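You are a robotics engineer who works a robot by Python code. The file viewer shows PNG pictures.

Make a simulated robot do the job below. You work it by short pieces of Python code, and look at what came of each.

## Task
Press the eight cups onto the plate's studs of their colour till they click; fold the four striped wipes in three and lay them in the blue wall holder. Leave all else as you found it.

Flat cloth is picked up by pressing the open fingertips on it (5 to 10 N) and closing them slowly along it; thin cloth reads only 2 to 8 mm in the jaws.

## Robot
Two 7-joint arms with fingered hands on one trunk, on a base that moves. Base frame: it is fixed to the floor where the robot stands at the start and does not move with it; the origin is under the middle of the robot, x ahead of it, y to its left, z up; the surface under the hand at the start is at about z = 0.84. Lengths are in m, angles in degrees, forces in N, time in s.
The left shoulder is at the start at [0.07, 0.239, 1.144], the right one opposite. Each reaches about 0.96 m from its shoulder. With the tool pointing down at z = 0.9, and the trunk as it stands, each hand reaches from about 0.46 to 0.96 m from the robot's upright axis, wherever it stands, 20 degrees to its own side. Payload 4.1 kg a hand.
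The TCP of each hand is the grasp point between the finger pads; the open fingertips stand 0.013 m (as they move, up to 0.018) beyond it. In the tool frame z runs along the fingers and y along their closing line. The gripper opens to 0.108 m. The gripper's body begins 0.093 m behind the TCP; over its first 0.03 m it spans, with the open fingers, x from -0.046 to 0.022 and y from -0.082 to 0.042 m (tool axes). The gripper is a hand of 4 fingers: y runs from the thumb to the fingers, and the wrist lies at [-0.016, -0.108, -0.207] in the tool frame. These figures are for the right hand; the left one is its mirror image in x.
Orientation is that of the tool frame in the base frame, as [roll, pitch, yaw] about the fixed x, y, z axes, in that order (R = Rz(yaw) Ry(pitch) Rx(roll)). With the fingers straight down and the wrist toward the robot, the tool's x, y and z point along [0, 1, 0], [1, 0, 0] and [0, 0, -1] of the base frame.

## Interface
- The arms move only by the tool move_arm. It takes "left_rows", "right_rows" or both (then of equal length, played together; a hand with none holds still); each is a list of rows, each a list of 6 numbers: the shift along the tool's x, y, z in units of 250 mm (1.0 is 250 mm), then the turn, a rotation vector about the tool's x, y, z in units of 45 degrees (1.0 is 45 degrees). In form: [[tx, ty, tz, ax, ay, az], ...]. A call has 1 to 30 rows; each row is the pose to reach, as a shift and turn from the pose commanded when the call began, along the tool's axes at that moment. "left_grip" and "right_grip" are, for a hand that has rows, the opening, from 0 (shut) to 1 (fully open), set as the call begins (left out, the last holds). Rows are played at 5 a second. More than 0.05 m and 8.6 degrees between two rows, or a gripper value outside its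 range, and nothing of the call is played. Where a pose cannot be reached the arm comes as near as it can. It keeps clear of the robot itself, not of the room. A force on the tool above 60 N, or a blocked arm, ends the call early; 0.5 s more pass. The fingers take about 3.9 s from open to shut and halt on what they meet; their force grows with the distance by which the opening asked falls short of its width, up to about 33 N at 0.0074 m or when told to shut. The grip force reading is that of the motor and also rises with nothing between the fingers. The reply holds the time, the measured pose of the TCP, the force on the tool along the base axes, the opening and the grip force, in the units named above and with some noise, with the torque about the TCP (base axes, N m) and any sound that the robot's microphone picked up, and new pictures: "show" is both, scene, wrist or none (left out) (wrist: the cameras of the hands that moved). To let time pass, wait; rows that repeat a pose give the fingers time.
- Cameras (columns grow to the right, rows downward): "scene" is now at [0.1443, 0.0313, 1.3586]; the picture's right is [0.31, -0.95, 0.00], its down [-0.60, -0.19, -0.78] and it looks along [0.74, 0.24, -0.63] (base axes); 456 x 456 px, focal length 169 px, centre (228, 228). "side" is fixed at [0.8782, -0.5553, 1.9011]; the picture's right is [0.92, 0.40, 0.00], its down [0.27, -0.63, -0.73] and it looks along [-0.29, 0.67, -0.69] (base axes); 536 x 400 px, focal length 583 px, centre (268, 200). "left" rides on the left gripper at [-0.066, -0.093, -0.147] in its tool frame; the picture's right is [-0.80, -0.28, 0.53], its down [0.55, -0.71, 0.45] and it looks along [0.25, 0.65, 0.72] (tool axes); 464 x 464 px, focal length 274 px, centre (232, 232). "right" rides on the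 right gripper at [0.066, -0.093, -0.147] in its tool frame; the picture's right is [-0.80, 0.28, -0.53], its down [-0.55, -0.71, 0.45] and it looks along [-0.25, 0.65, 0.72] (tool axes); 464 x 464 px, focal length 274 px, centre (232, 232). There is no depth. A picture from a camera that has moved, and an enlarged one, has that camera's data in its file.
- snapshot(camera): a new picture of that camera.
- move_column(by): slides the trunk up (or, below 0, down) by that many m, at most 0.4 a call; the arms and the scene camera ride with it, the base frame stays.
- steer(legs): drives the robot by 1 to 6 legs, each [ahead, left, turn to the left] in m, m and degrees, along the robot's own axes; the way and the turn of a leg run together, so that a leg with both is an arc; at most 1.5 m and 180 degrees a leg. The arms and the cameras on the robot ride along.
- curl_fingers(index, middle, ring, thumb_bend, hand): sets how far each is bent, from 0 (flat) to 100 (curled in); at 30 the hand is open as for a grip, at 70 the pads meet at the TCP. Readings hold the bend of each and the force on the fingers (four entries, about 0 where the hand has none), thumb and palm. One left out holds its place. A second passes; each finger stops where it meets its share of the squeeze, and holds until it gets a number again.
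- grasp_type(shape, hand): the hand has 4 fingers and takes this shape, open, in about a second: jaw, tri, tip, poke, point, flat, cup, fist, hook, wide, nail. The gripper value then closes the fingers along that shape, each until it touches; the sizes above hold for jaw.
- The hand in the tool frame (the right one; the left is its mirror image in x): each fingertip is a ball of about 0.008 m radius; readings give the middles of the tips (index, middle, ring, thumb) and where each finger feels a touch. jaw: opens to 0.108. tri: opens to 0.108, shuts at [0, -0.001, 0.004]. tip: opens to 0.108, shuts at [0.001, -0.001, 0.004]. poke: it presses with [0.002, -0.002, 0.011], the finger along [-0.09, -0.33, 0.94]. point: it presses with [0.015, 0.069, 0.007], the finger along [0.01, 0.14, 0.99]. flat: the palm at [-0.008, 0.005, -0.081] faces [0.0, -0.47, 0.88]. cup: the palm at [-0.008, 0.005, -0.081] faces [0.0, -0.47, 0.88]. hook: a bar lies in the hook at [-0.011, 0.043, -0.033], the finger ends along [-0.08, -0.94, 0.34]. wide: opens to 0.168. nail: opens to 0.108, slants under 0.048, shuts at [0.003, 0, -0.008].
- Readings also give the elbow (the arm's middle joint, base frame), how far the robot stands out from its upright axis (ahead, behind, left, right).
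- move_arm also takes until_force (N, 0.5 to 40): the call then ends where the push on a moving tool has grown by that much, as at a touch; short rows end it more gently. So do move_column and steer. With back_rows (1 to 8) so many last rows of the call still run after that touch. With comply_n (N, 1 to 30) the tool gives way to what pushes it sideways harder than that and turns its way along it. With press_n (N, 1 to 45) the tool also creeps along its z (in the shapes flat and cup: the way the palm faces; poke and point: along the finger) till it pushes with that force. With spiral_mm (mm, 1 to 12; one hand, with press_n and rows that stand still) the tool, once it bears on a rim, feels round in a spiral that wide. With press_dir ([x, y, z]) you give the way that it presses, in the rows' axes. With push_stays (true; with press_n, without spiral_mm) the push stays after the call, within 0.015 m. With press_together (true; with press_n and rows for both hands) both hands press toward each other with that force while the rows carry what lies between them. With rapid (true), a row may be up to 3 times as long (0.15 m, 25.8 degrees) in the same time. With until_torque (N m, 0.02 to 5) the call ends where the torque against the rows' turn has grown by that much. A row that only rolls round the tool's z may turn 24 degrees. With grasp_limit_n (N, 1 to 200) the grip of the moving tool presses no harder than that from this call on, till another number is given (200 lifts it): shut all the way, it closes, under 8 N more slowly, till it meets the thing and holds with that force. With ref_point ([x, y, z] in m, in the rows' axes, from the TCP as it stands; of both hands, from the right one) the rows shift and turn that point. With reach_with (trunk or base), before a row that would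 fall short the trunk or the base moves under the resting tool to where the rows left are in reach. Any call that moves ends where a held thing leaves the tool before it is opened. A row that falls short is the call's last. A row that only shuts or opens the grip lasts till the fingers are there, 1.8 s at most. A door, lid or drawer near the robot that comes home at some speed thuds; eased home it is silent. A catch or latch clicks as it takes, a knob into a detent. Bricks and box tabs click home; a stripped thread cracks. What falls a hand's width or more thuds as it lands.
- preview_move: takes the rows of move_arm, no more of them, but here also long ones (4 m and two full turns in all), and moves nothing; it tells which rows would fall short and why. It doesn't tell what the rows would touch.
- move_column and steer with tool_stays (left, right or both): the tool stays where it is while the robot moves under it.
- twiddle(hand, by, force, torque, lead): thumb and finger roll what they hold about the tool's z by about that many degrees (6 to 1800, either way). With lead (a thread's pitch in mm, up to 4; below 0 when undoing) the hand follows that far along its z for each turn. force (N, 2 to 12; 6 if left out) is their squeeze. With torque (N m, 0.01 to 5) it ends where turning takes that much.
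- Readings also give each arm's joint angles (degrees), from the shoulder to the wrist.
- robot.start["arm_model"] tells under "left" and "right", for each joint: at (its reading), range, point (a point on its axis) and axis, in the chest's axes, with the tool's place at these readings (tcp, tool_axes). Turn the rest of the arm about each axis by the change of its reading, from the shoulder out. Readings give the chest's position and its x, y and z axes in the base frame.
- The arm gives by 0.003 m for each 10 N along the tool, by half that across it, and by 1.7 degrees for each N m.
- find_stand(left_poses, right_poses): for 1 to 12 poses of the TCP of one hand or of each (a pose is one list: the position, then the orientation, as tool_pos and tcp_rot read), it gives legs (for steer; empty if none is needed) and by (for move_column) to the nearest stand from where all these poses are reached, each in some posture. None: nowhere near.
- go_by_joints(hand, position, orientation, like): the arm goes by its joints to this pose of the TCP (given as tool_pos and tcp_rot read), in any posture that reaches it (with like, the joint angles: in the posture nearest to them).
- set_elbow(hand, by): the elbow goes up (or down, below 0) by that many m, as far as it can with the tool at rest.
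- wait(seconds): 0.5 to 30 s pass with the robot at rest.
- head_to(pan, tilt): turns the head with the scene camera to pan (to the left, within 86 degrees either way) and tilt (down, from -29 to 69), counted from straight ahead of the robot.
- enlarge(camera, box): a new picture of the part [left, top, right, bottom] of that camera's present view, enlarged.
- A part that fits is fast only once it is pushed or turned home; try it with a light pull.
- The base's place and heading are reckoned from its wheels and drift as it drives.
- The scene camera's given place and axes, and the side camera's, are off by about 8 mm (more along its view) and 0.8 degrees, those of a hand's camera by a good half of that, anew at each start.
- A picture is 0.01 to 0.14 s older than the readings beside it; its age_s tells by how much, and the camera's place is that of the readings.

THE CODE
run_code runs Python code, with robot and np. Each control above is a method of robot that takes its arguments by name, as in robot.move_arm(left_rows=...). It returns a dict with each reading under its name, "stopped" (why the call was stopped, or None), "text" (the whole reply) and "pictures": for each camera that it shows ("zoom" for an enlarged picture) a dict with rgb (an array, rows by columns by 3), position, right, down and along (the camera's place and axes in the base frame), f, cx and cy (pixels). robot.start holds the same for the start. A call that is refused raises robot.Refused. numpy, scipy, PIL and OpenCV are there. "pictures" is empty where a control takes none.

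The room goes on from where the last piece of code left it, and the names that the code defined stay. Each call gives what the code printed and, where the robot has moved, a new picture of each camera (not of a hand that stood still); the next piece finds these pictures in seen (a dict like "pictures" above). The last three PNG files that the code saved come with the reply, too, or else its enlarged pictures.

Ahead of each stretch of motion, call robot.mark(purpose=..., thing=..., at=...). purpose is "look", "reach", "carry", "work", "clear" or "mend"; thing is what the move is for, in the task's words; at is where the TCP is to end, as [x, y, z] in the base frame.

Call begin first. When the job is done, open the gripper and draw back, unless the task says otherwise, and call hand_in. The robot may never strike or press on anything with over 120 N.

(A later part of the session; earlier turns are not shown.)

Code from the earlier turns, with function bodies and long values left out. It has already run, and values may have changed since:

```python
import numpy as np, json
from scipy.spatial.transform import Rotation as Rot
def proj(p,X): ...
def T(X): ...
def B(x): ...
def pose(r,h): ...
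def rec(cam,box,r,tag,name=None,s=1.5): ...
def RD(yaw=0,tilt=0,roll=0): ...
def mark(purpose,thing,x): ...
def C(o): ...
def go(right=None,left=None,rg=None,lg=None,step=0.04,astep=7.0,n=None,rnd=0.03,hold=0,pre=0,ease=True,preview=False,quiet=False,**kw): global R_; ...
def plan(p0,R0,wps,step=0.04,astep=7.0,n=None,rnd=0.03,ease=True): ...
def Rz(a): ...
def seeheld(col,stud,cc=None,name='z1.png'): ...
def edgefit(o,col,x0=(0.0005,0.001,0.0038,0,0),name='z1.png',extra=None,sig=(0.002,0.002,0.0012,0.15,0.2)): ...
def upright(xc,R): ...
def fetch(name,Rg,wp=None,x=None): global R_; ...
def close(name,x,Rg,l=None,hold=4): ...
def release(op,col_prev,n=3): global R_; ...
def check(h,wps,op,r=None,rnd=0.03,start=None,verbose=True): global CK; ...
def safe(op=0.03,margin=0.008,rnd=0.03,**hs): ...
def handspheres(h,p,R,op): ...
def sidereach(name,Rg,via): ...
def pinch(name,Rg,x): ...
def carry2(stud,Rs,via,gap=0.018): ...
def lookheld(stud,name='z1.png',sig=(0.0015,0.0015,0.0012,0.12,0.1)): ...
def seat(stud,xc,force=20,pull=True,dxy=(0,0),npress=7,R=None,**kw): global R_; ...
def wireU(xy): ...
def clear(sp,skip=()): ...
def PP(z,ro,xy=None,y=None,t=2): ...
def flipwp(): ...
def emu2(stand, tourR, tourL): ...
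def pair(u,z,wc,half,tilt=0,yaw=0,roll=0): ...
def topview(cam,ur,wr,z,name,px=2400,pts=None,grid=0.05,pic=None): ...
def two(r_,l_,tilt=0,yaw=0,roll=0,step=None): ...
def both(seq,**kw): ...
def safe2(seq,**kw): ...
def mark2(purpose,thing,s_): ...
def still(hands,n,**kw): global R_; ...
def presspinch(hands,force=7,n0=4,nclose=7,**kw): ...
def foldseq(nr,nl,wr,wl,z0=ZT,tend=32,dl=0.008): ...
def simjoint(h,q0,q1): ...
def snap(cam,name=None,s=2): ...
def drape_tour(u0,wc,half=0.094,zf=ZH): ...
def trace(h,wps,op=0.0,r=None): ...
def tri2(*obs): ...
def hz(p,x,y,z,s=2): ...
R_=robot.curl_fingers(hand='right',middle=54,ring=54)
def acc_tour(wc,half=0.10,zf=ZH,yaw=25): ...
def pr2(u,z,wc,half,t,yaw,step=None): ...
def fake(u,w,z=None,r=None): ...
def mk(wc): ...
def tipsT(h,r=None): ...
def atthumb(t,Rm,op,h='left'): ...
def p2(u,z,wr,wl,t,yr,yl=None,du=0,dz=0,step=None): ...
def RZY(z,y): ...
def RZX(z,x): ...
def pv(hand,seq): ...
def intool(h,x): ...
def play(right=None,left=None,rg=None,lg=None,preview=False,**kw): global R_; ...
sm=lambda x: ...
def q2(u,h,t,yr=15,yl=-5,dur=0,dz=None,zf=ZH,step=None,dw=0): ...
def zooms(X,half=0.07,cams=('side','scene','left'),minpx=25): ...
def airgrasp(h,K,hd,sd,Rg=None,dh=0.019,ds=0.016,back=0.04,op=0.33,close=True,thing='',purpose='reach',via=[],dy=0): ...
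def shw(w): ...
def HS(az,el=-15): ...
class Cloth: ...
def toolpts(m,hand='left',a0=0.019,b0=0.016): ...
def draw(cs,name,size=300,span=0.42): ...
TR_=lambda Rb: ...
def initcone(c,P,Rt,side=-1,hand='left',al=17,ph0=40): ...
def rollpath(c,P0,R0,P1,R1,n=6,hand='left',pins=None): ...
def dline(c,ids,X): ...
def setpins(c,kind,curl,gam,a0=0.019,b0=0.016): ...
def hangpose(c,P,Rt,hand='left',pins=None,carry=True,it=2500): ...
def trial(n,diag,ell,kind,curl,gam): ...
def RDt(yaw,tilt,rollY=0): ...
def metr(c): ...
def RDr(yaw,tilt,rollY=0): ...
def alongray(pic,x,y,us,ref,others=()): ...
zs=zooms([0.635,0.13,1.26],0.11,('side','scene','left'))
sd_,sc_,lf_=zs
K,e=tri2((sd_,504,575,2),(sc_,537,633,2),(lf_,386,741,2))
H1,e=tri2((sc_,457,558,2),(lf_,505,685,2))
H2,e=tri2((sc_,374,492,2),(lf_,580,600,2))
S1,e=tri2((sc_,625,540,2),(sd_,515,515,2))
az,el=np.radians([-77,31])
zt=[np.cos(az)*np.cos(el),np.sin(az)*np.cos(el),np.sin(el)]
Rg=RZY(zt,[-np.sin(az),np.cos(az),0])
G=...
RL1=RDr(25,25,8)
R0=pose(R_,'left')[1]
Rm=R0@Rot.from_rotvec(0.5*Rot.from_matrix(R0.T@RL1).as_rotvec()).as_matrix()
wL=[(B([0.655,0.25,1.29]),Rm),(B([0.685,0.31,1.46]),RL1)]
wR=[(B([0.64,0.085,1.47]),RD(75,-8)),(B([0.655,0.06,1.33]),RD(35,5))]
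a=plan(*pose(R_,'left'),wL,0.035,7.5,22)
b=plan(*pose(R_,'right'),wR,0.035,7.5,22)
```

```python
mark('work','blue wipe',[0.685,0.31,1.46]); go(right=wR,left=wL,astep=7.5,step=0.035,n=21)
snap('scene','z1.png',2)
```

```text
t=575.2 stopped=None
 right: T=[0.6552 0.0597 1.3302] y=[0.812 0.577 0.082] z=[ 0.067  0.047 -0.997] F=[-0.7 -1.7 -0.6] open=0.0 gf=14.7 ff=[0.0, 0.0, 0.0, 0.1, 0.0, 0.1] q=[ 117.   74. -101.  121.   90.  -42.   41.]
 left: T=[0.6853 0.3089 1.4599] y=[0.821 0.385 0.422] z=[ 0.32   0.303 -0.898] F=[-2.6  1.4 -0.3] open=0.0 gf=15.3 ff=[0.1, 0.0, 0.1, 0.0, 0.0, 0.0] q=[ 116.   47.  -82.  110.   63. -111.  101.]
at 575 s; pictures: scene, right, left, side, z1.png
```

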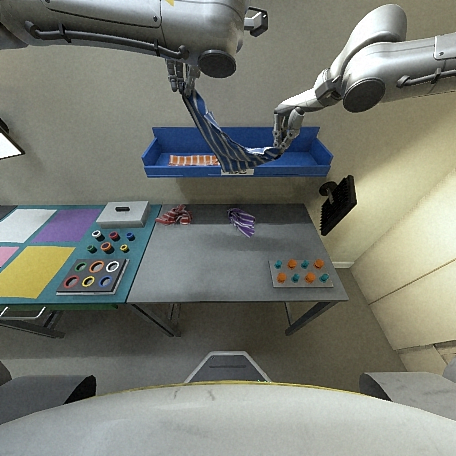

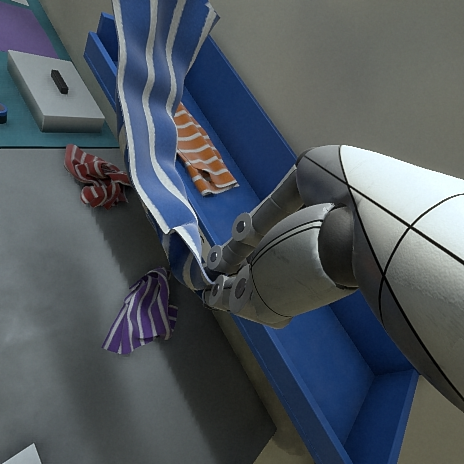

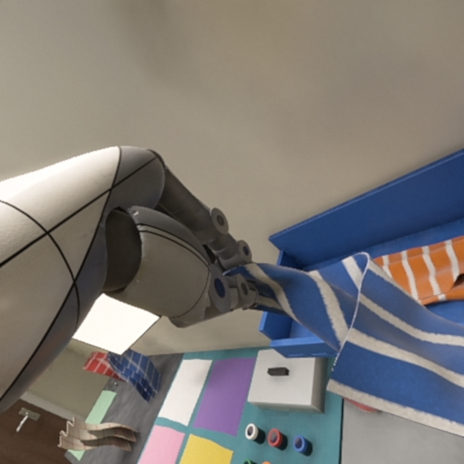

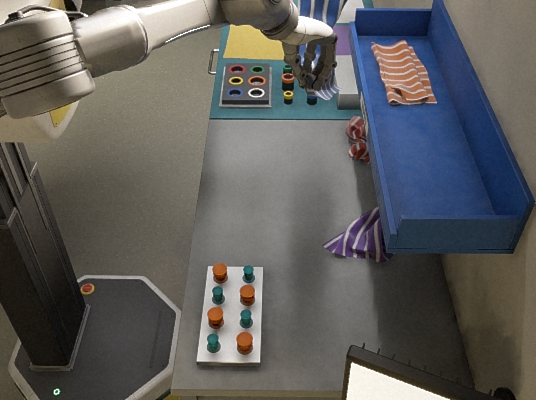

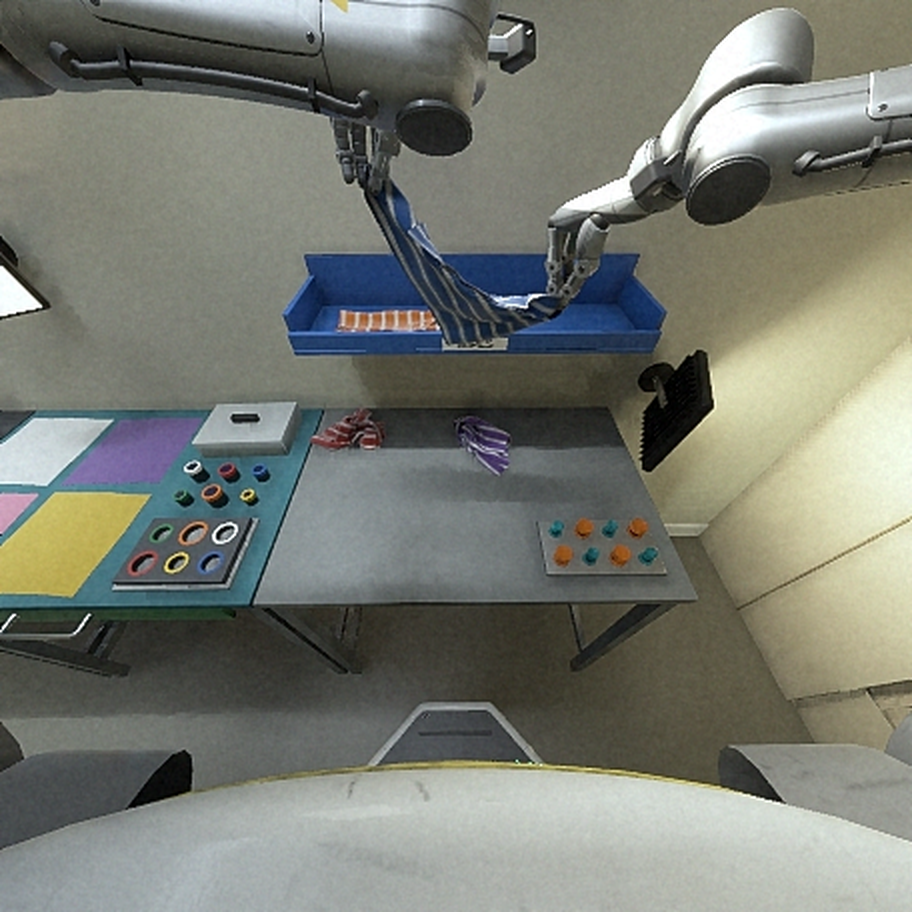

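```python
R1=HS(18,-14); R0=pose(R_,'right')[1]
Rm=R0@Rot.from_rotvec(0.5*Rot.from_matrix(R0.T@R1).as_rotvec()).as_matrix()
wR=[(B([0.635,0.045,1.315]),Rm),(B([0.61,0.10,1.275]),R1)]
if safe(op=0.04,right=wR):
    mark('reach','blue wipe',[0.61,0.10,1.275]); go(right=wR,astep=7.5,rg=0.38,pre=4)
```

```text
right arm (0.1253, 'cups', [0.61, 0.1, 1.275]) hand (0.1486, 'holder lip', [0.653, 0.058, 1.329]) ikerr 0.0161 q [  39.   16.  -48.  131.  -40. -113.  133.]
t=583.2 stopped=None
 right: T=[0.6106 0.1003 1.2759] y=[ 0.306 -0.952  0.003] z=[ 0.924  0.296 -0.242] F=[ 2.1 -2.1  1.7] open=0.0408 gf=0.0 ff=[0.0, 0.0, 0.1, 0.1, 0.1, 0.0] q=[  33.    7.  -40.  130.  -47. -105.  122.]
at 584 s; pictures: scene, right, side
```

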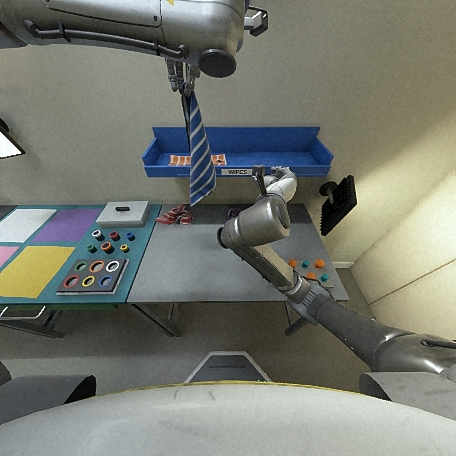

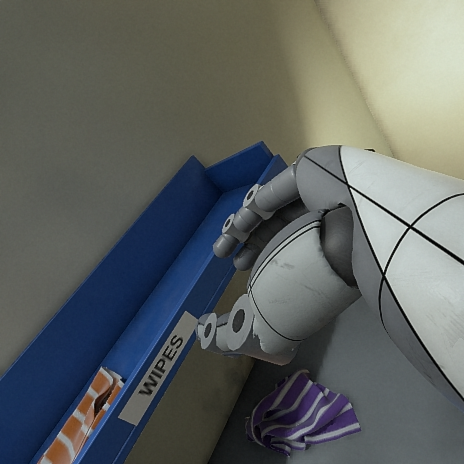

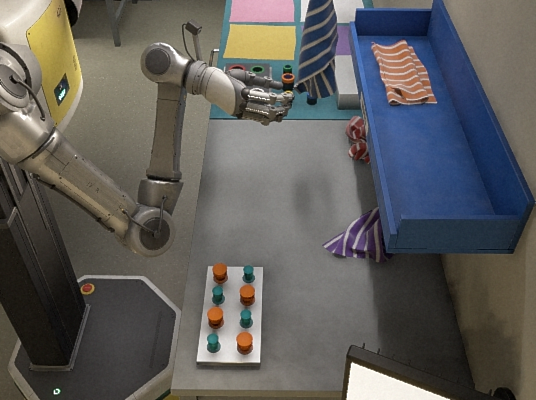

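```python
zs=zooms([0.67,0.29,1.28],0.19,('side','scene','left'))
```

```text
at 586 s; pictures: z1.png, z2.png, z3.png
```

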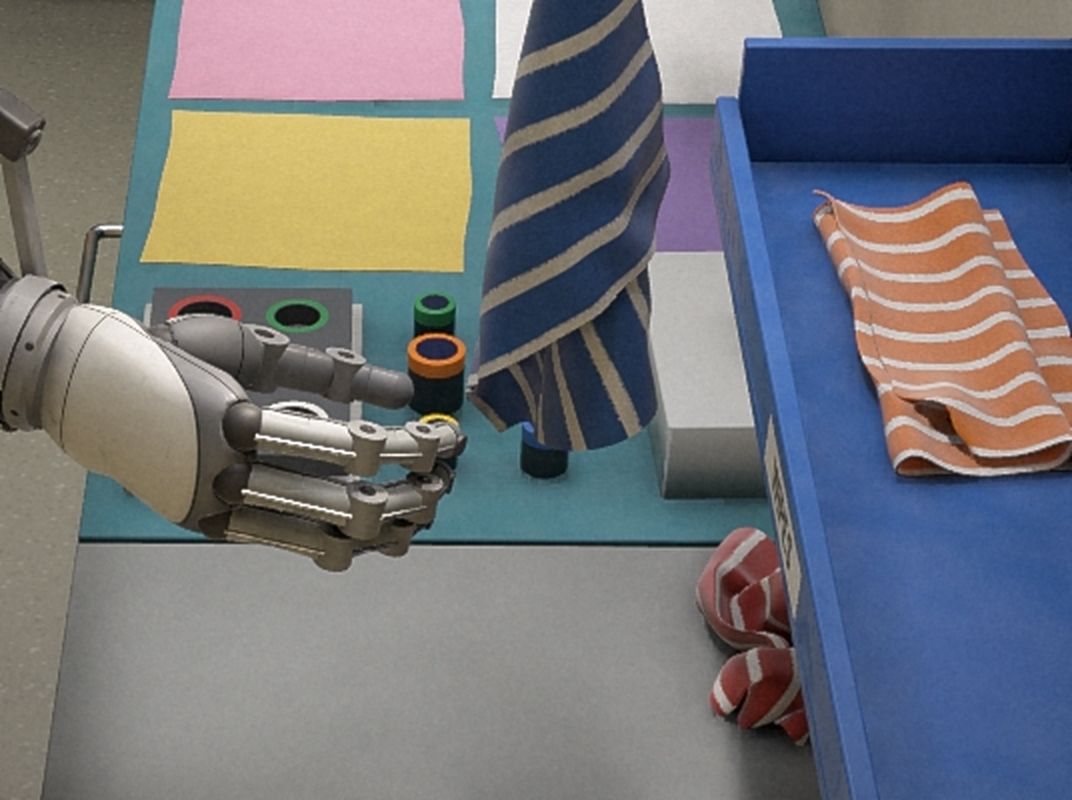

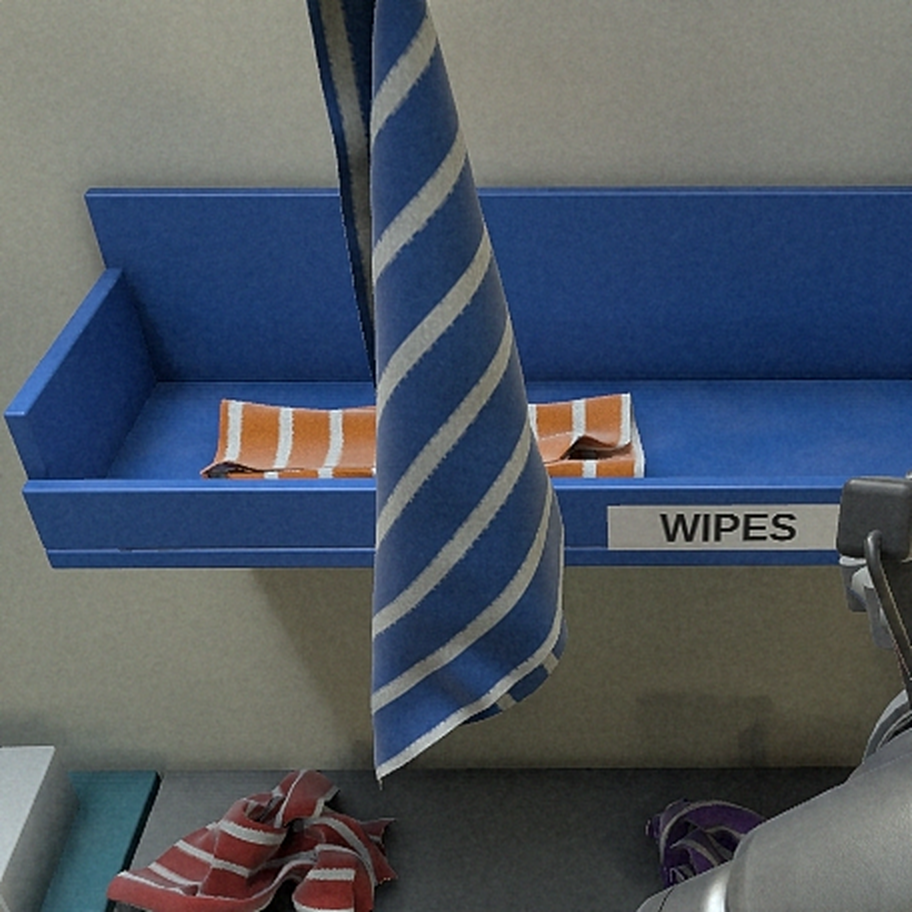

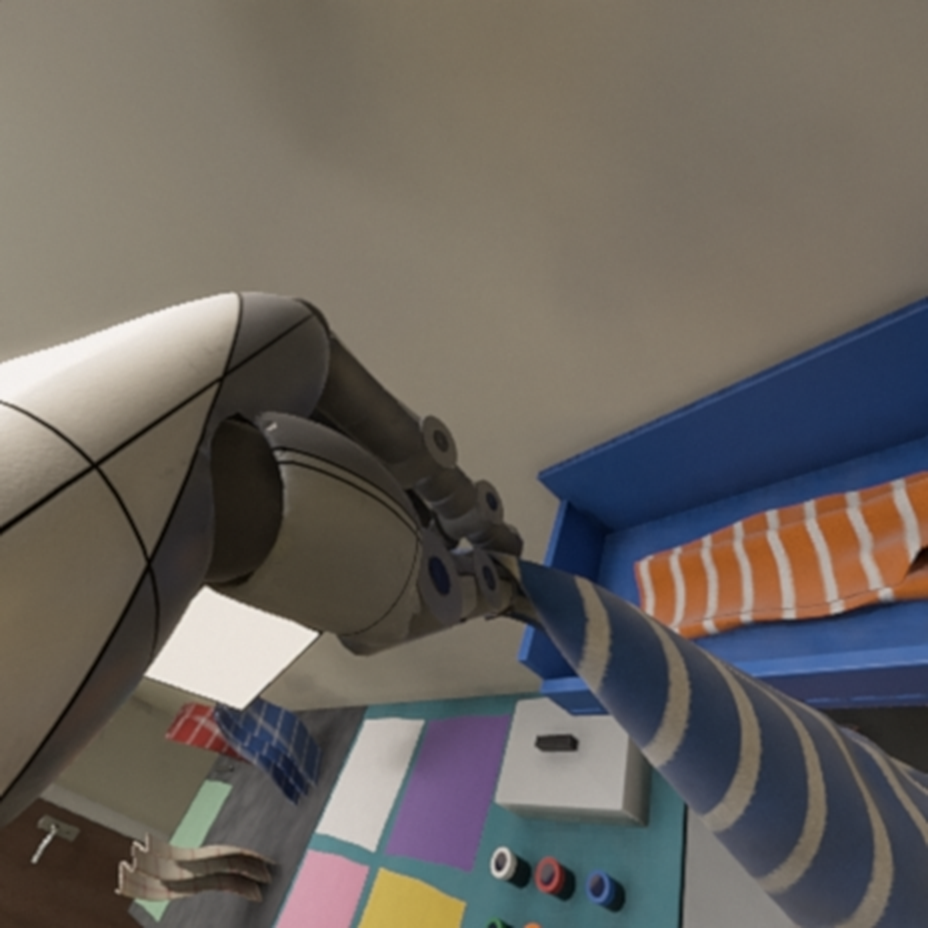

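```python
wL=[(B([0.66,0.27,1.50]),RDr(-80,15,0))]
if safe(op=0.0,left=wL):
    mark('work','blue wipe',[0.66,0.27,1.50]); go(left=wL,astep=7.5)
```

```text
left arm (0.2898, 'wall', [0.66, 0.27, 1.5]) hand (0.2613, 'holder lip', [0.684, 0.308, 1.462]) ikerr 0.0 q [ 99.  54. -47.  84. 123. -74. -17.]
t=590.1 stopped=None
 left: T=[0.6609 0.2692 1.5002] y=[ 0.17  -0.952  0.254] z=[ 0.041 -0.25  -0.967] F=[-0.3  1.9 -1.4] open=0.0 gf=14.6 ff=[0.0, 0.0, 0.0, 0.0, 0.1, 0.0] q=[101.  56. -51.  84. 125. -72. -17.]
at 590 s; pictures: scene, left, side
```

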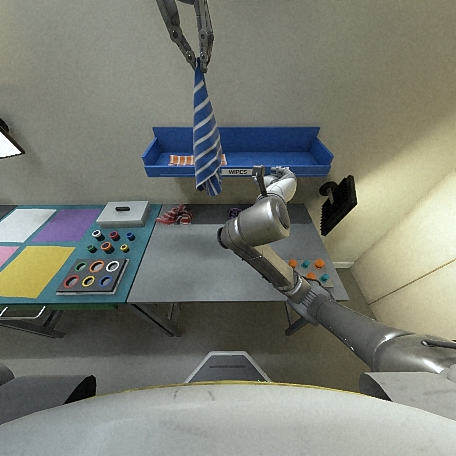

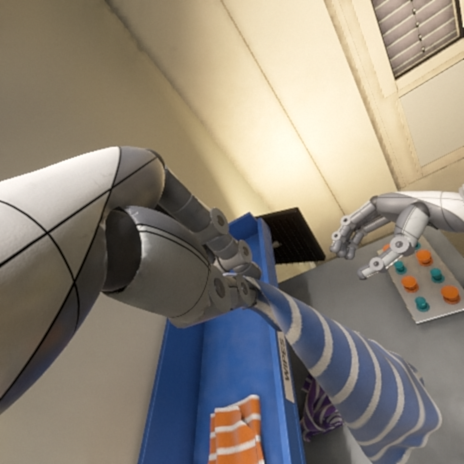

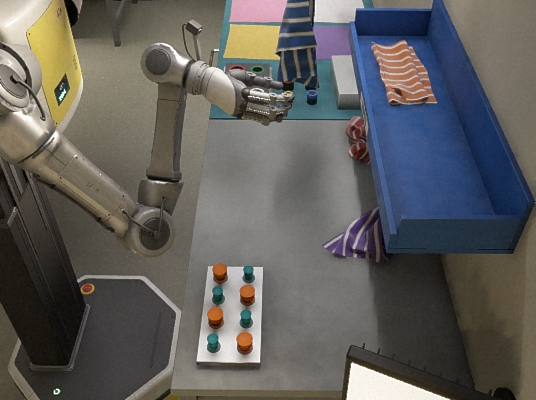

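```python
zs=zooms([0.66,0.26,1.30],0.18,('side','scene','left'))
```

```text
at 591 s; pictures: z1.png, z2.png, z3.png
```

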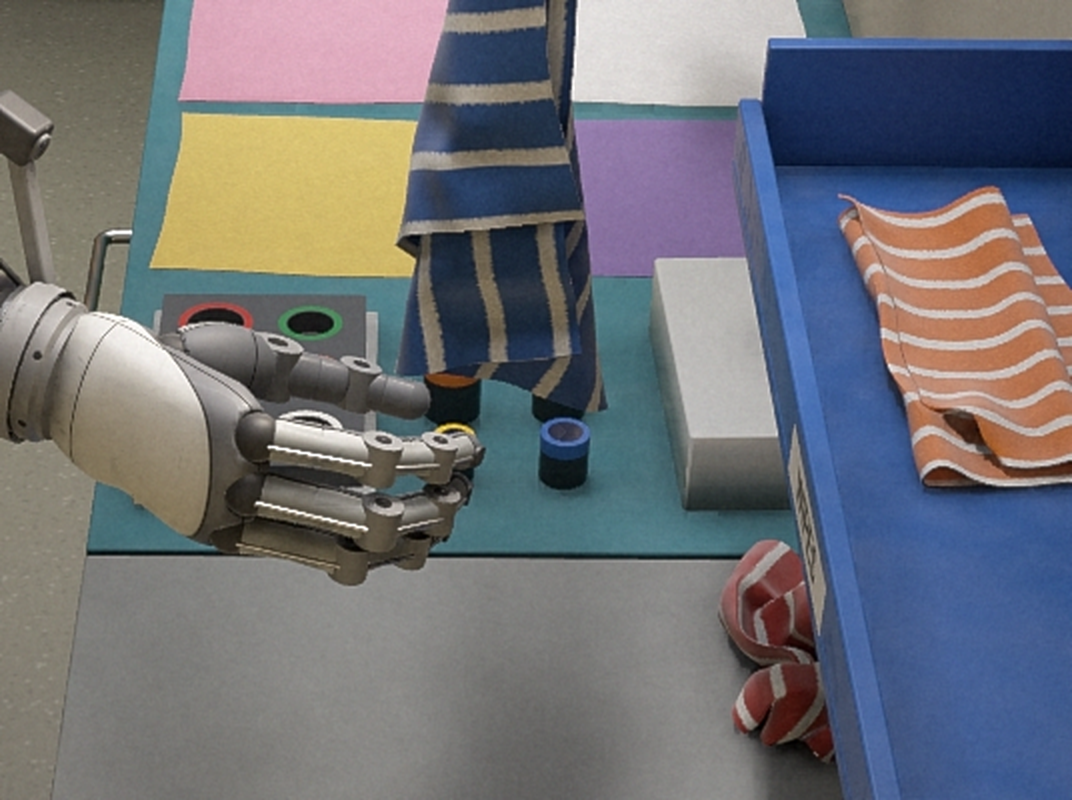

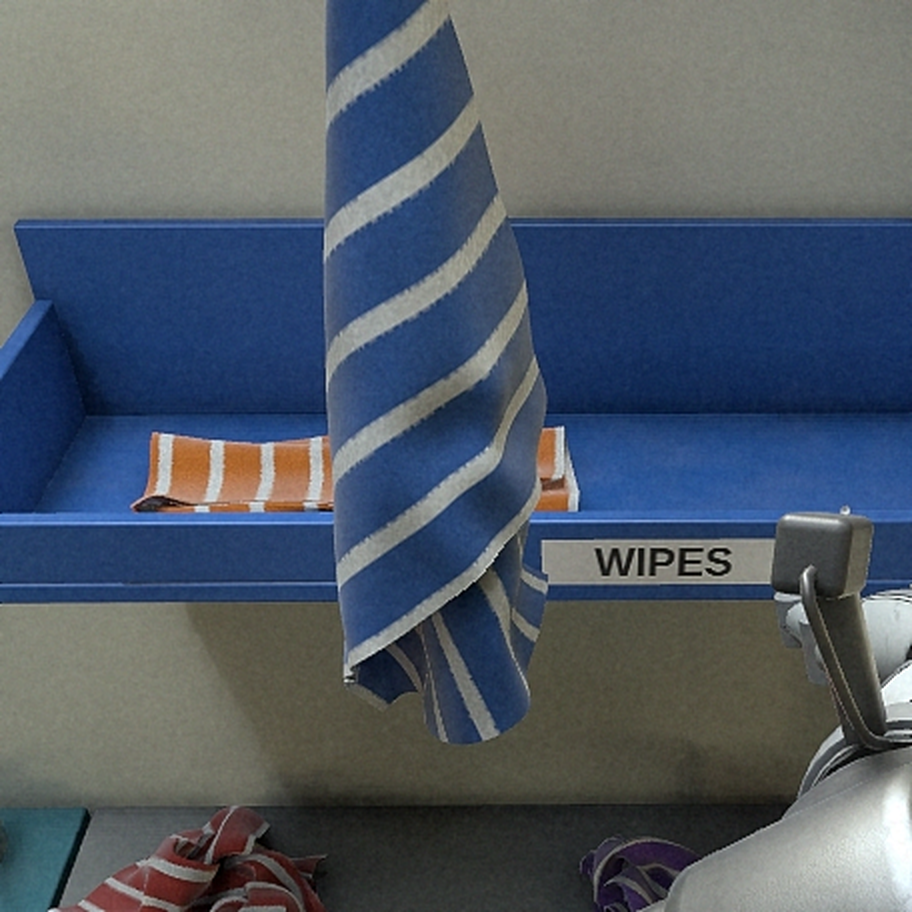

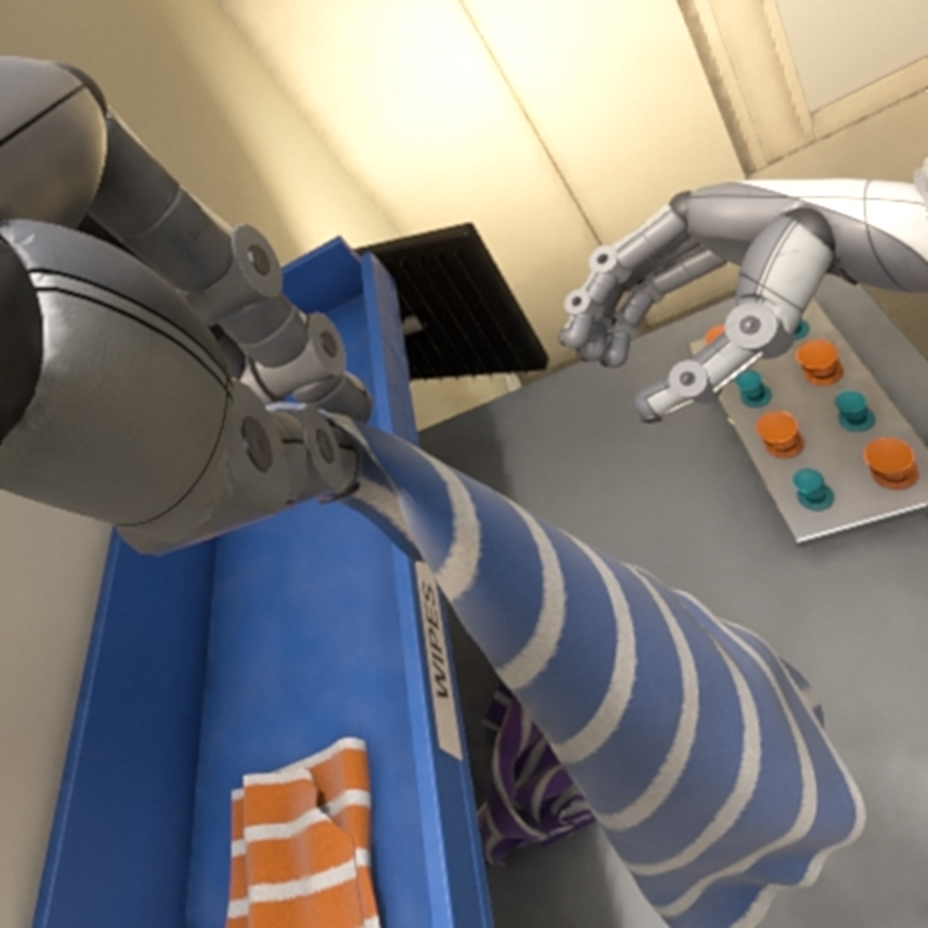

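```python
sd_=rec('side',[262,10,342,90],R_,'s','z1.png',2)
sc_=rec('scene',[180,130,250,200],R_,'s','z2.png',2)
rc_=snap('right','z3.png',2); rc_=dict(rc_,cam='right')
for P in ([0.66,0.27,1.52],[0.64,0.33,1.52],[0.6,0.3,1.52]):
  for a in ((-125,-15),(-140,-25),(-160,-30),(-180,-35)):
    w=[(B(P),RD(*a))]; check('left',w,0,verbose=False); print(P,a,go(left=w,preview=True)[:130],CK[2].round())
```

```text
[0.66, 0.27, 1.52] (-125, -15) every row is in reach [ 126.   31.  -82.   39.  142. -113.  -74.]
[0.66, 0.27, 1.52] (-140, -25) every row is in reach [ 129.   31.  -86.   46.  139. -113.  -88.]
[0.66, 0.27, 1.52] (-160, -30) every row is in reach [ 129.   34.  -83.   55.  133. -113. -103.]
[0.66, 0.27, 1.52] (-180, -35) every row is in reach [ 125.   38.  -74.   66.  125. -113. -116.]
[0.64, 0.33, 1.52] (-125, -15) every row is in reach [ 121.   43.  -71.   56.  137. -113.  -67.]
[0.64, 0.33, 1.52] (-140, -25) every row is in reach [ 125.   43.  -79.   61.  136. -113.  -82.]
[0.64, 0.33, 1.52] (-160, -30) every row is in reach [ 126.   44.  -79.   68.  133. -113. -100.]
[0.64, 0.33, 1.52] (-180, -35) every row is in reach [ 124.   48.  -73.   77.  127. -113. -115.]
[0.6, 0.3, 1.52] (-125, -15) every row is in reach [ 115.   44.  -56.   68.  133. -113.  -53.]
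[0.6, 0.3, 1.52] (-140, -25) every row is in reach [ 122.   44.  -67.   71.  134. -113.  -70.]
[0.6, 0.3, 1.52] (-160, -30) every row is in reach [ 124.   45.  -71.   76.  133. -113.  -89.]
[0.6, 0.3, 1.52] (-180, -35) every row is in reach [ 123.   48.  -67.   84.  129. -113. -106.]
at 591 s; pictures: scene, side, z1.png, z2.png, z3.png
```

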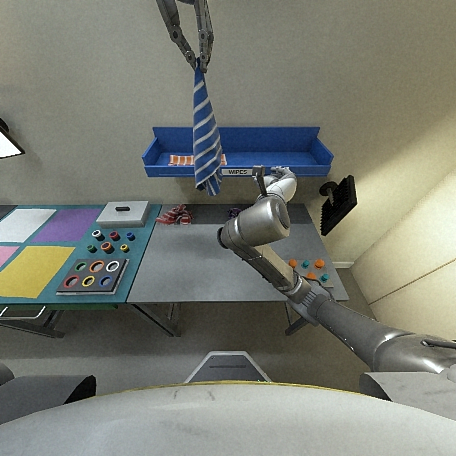

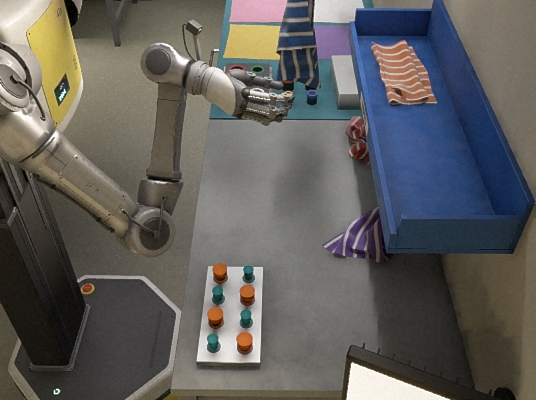

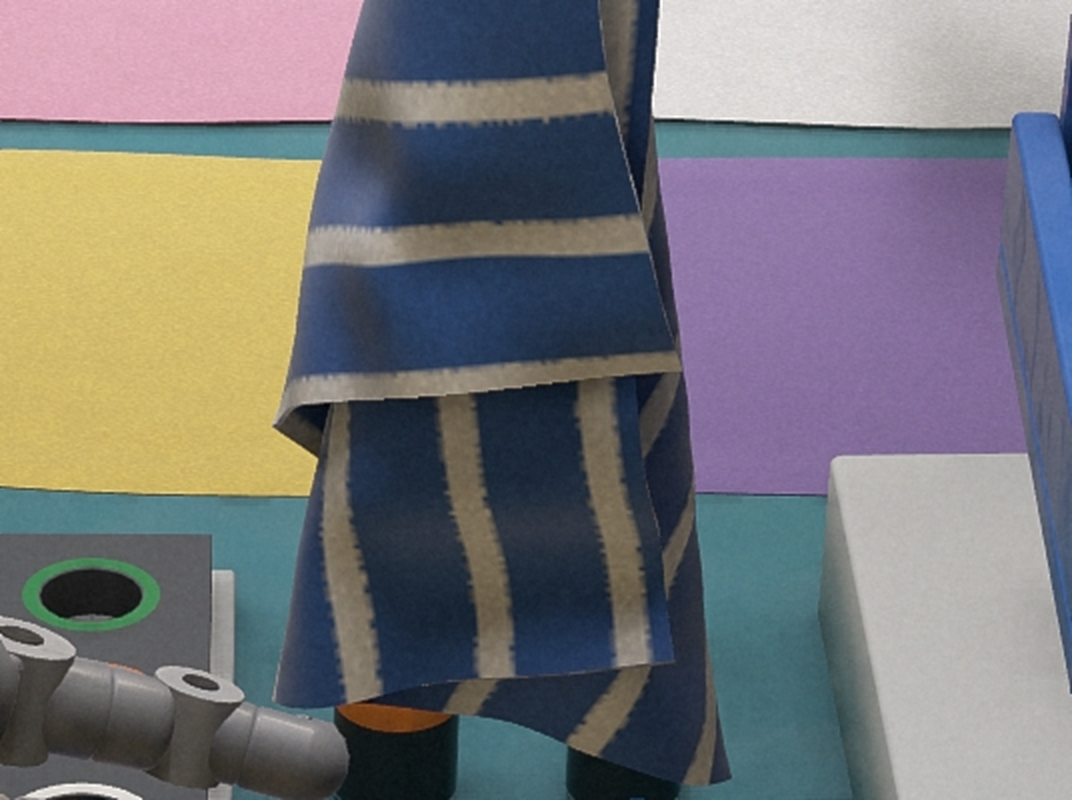

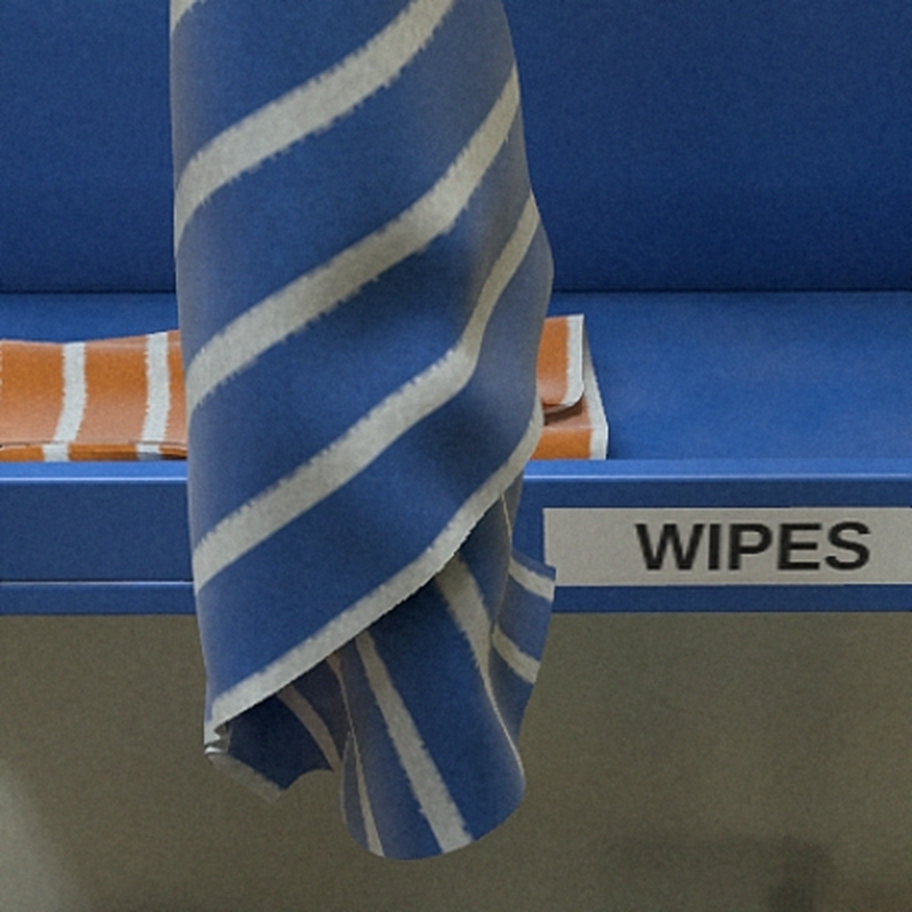

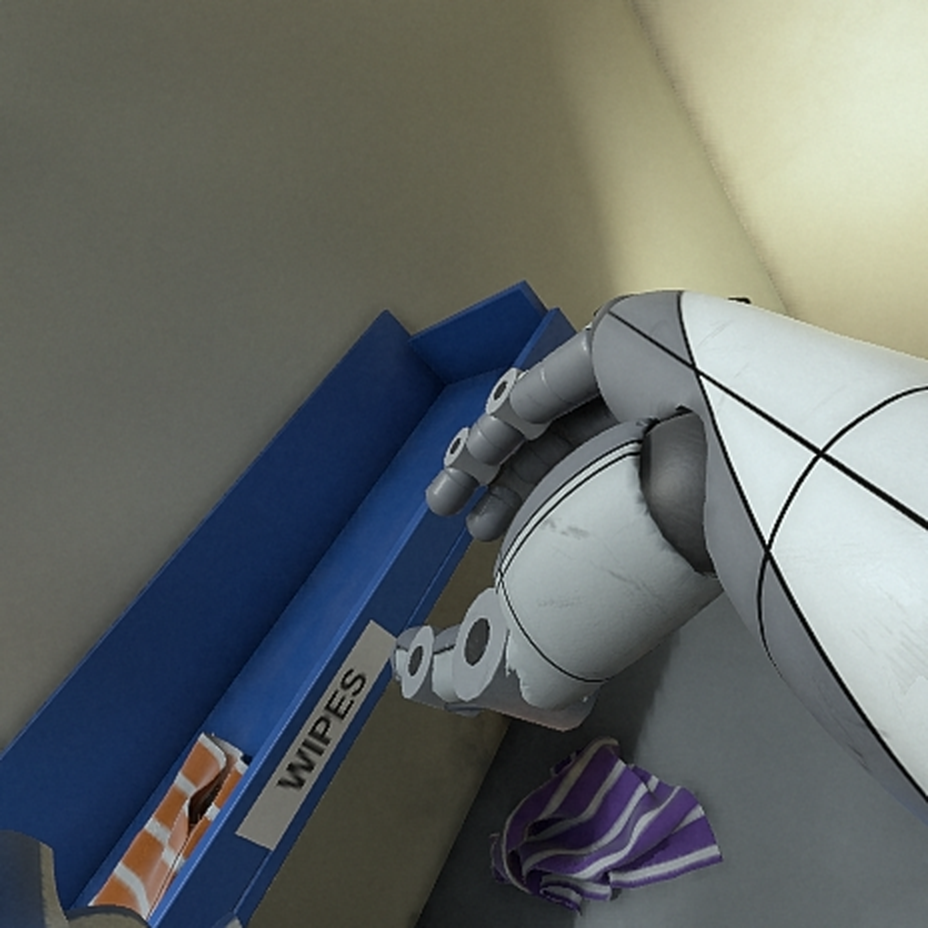

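```python
print(tri2((sd_,682,371,2),(sc_,553,290,2)),tri2((sd_,675,661,2),(sc_,555,568,2)),tri2((sd_,275,427,2),(sc_,470,535,2)))
wL=[(B([0.675,0.29,1.51]),RD(-125,-14)),(B([0.695,0.31,1.52]),RD(-172,-32))]
wR=[(B([0.64,0.17,1.31]),HS(68,-5))]
if safe(op=0.04,right=wR,left=wL):
    mark('reach','blue wipe',[0.64,0.17,1.31]); go(right=wR,left=wL,astep=7.5,rg=0.3)
```

```text
(array([0.68 , 0.226, 1.309]), [0.0014, 0.0014]) (array([0.681, 0.228, 1.238]), [0.0006, 0.0006]) (array([0.598, 0.242, 1.289]), [0.0044, 0.0044])
right arm (0.1197, 'cups', [0.614, 0.109, 1.279]) hand (0.1302, 'holder lip', [0.64, 0.17, 1.31]) ikerr 0.0 q [ 30.  23. -26. 134.  10. -62. 115.]
left arm (0.2211, 'wall', [0.675, 0.289, 1.51]) hand (0.2488, 'wall', [0.675, 0.289, 1.51]) ikerr 0.0016 q [ 138.   30. -117.   46.  152. -107. -135.]
t=595.8 stopped=None
 right: T=[0.6394 0.1699 1.3105] y=[ 0.927 -0.376  0.   ] z=[ 0.375  0.923 -0.085] F=[ 0.1 -4.3  0.5] open=0.0324 gf=0.1 ff=[0.0, 0.0, 0.0, 0.1, 0.0, 0.0] q=[ 31.  25. -27. 134.   9. -62. 118.]
 left: T=[0.6943 0.3103 1.5197] y=[-0.837 -0.116 -0.534] z=[ 0.529  0.073 -0.845] F=[-0.6 -0.1 -0.2] open=0.0 gf=15.2 ff=[0.1, 0.0, 0.0, 0.0, 0.1, 0.0] q=[ 133.   35.  -98.   52.  138. -110. -126.]
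at 596 s; pictures: scene, right, left, side
```

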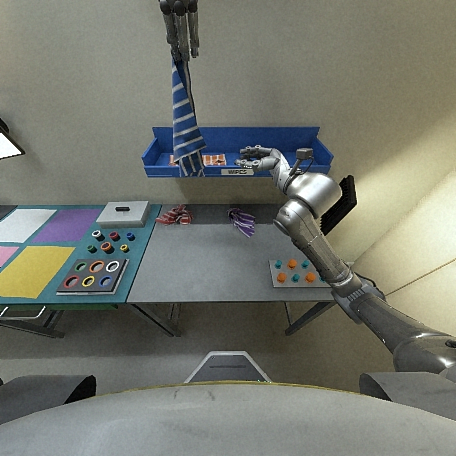

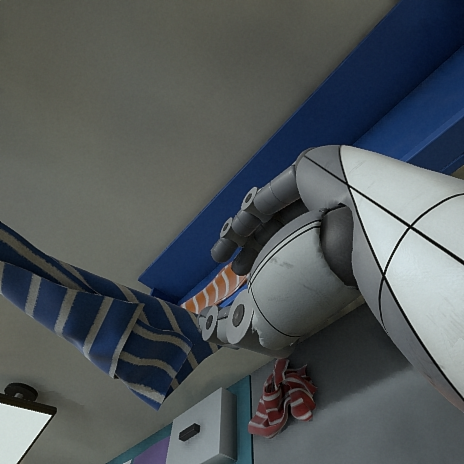

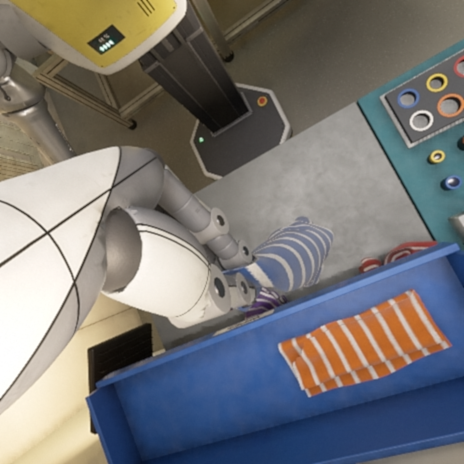

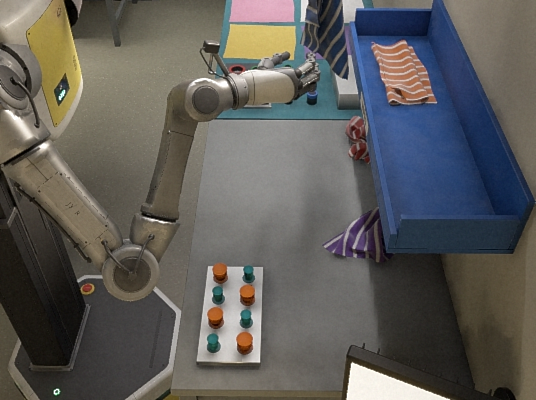

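```python
sd_=rec('side',[285,0,365,80],R_,'s','z1.png',2)
sc_=rec('scene',[155,115,225,185],R_,'s','z2.png',2)
rc_=rec('right',[40,250,220,430],R_,'s','z3.png',2)
print(T(rc_['position']))
```

```text
[0.4996 0.0722 1.3881]
at 599 s; pictures: z1.png, z2.png, z3.png
```

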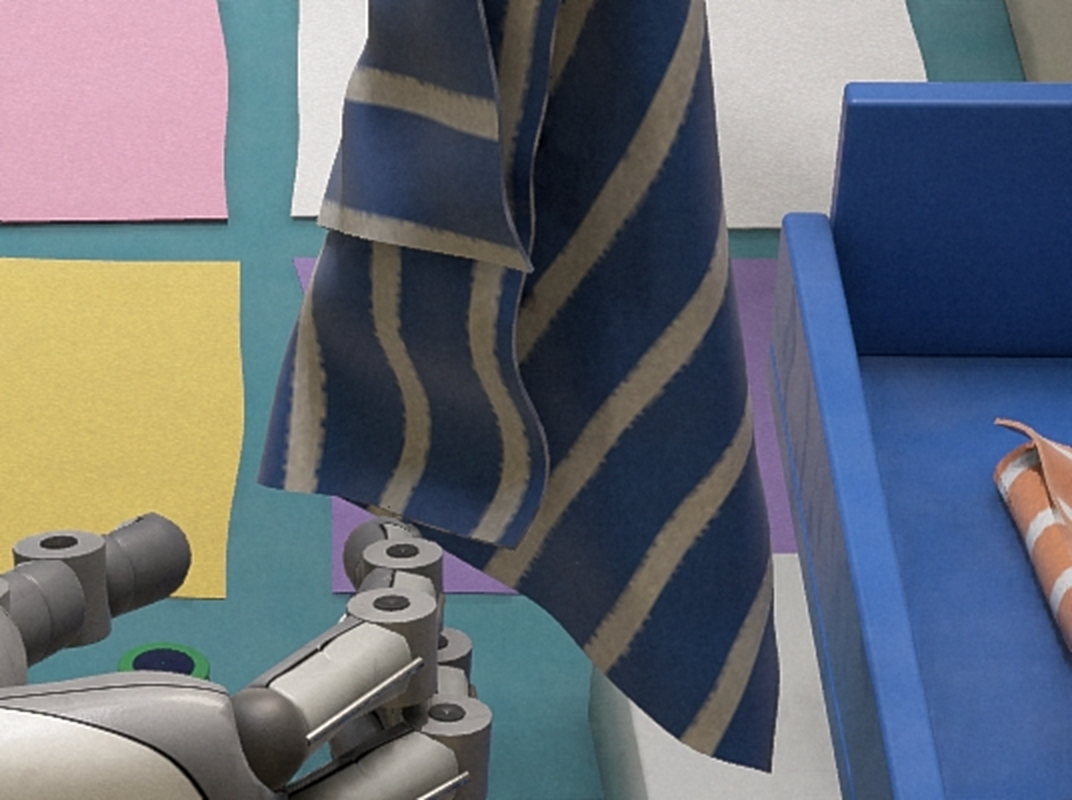

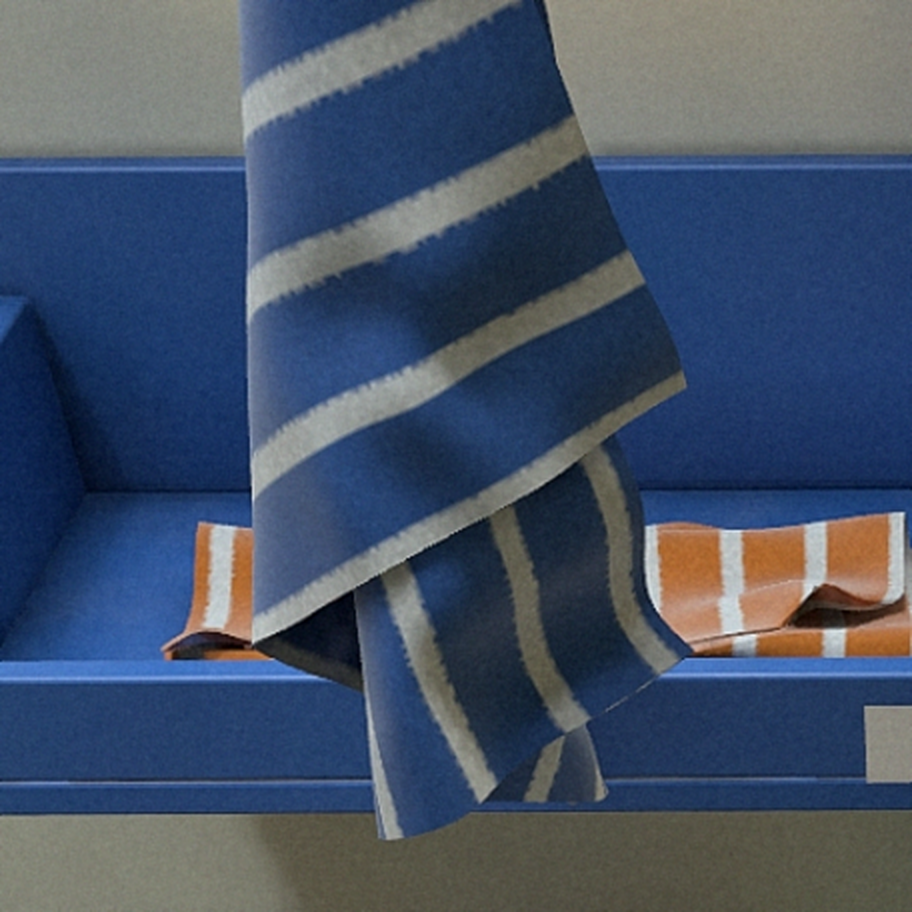

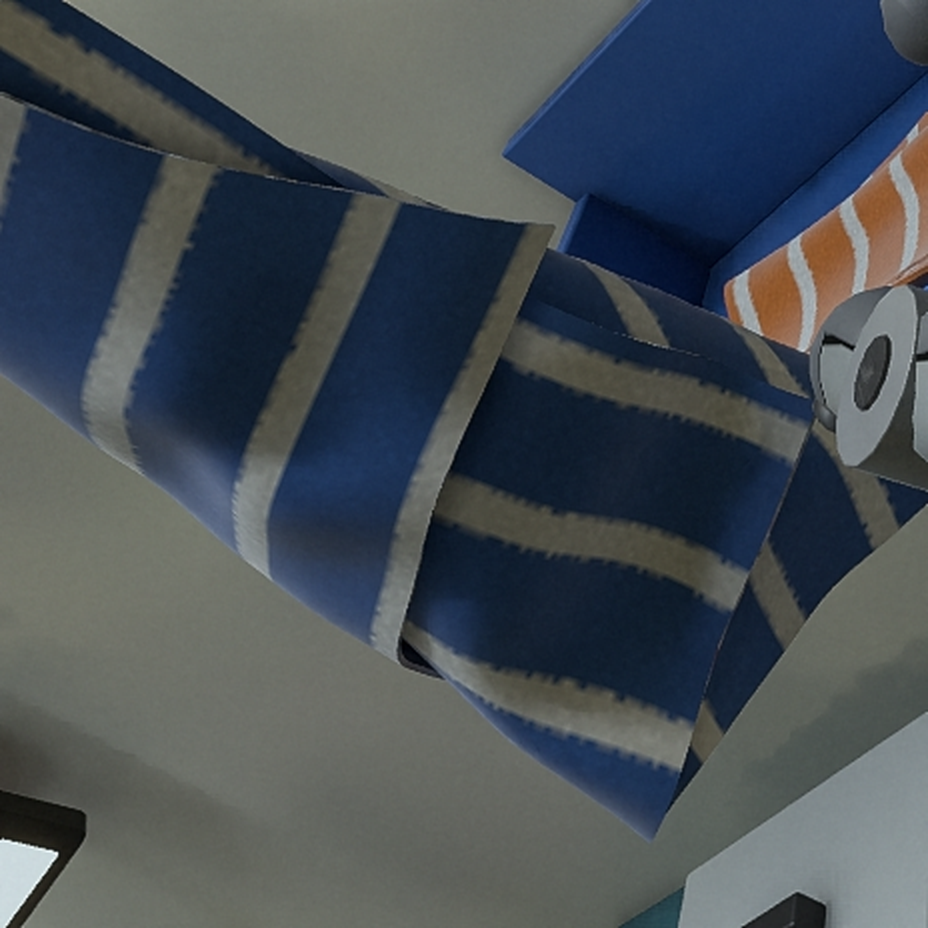

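```python
K,e=tri2((sd_,532,271,2),(sc_,686,388,2),(rc_,553,227,2)); print('BR',K,e)
H1,e=tri2((sd_,497,120,2),(sc_,637,265,2),(rc_,372,198,2)); print('hem1',H1,e)
H2,e=tri2((sc_,582,135,2),(rc_,192,162,2)); print('hem2',H2,e)
print('TL',tri2((sd_,517,549,2),(sc_,693,656,2),(rc_,812,400,2)))
print('inner edge at flap bottom',tri2((sd_,520,300,2),(sc_,615,436,2),(rc_,533,300,2)))
print('inner edge bulge',tri2((sd_,548,470,2),(sc_,645,590,2)))
print('flap fold',tri2((sd_,318,222,2),(sc_,440,540,2)), tri2((sc_,254,644,2),(rc_,400,660,2)))
print('flap bottom mid',tri2((sd_,400,246,2),(rc_,465,425,2)))
pts=[(533,250),(531,200),(537,160),(547,100),(553,40)]
for x,y in pts:
    o=T(C(sd_)['position']); a=hz(sd_,x,y,1.0); d=a-o
    print((x,y),[( (o+d*(w-o[1])/d[1]).round(3).tolist(), (np.round(proj(C(sc_),B(o+d*(w-o[1])/d[1])))*2).tolist()) for w in (0.30,0.31,0.32)])
```

```text
BR [0.697 0.27  1.326] [0.0022, 0.0005, 0.0018]
hem1 [0.688 0.277 1.356] [0.0017, 0.0005, 0.0014]
hem2 [0.684 0.285 1.383] [0.0, 0.0]
TL (array([0.698, 0.274, 1.26 ]), [0.002, 0.0012, 0.0012])
inner edge at flap bottom (array([0.696, 0.287, 1.316]), [0.0018, 0.0008, 0.002])
inner edge bulge (array([0.704, 0.285, 1.274]), [0.0008, 0.0008])
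flap fold (array([0.654, 0.324, 1.311]), [0.0011, 0.0011]) (array([0.675, 0.377, 1.281]), [0.0058, 0.0058])
flap bottom mid (array([0.671, 0.295, 1.319]), [0.0017, 0.0017])
(533, 250) [([0.699, 0.3, 1.318], [562.0, 418.0]), ([0.7, 0.31, 1.313], [522.0, 438.0]), ([0.701, 0.32, 1.308], [484.0, 458.0])]
(531, 200) [([0.698, 0.3, 1.33], [554.0, 370.0]), ([0.699, 0.31, 1.325], [514.0, 390.0]), ([0.7, 0.32, 1.32], [476.0, 410.0])]
(537, 160) [([0.698, 0.3, 1.338], [550.0, 330.0]), ([0.699, 0.31, 1.334], [510.0, 350.0]), ([0.7, 0.32, 1.329], [470.0, 370.0])]
(547, 100) [([0.7, 0.3, 1.352], [542.0, 264.0]), ([0.701, 0.31, 1.347], [502.0, 286.0]), ([0.702, 0.32, 1.342], [462.0, 306.0])]
(553, 40) [([0.7, 0.3, 1.365], [534.0, 200.0]), ([0.701, 0.31, 1.36], [492.0, 222.0]), ([0.702, 0.32, 1.355], [452.0, 244.0])]
at 599 s; pictures: none, as the robot has not moved
```

```python
h_=np.array([-0.21,0.25,0.94]); s_=np.array([-0.70,0.68,-0.2]); s_-=h_*(s_@h_); s_/=np.linalg.norm(s_)
Rg=HS(116,-12); zt=T(Rg[:,2]); yt=T(Rg[:,1])
G=K+0.018*h_+0.019*s_-0.0035*zt-0.012*yt; print(G)
wR=[(B(G-0.04*s_-0.02*zt),Rg),(B(G-0.03*s_),Rg,0.025),(B(G),Rg,0.014)]
if safe(op=0.028,rnd=0.012,right=wR):
    mark('reach','blue wipe',G); go(right=wR,rnd=0.012,step=0.03,rg=0.25)
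    rec('right',[64,160,284,380],R_,'l1','z1.png',2); rec('scene',[160,120,230,190],R_,'s','z2.png',2); rec('side',[280,0,360,80],R_,'s','z3.png',2)
```

```text
[0.671  0.2786 1.3375]
right arm (0.1399, 'holder lip', [0.696, 0.251, 1.35]) hand (0.1125, 'holder lip', [0.68, 0.209, 1.337]) ikerr 0.0 q [ 57.  32. -28. 102.  92. -49.  63.]
t=602.2 stopped=None
 right: T=[0.6708 0.2786 1.3372] y=[0.898 0.44  0.002] z=[-0.43   0.879 -0.206] F=[ 0.4 -1.1  2.3] open=0.0288 gf=0.0 ff=[0.0, 0.0, 0.0, 0.0, 0.0, 0.1] q=[ 61.  40. -37. 103.  98. -39.  62.]
at 605 s; pictures: scene, right, side, z1.png, z2.png, z3.png
```

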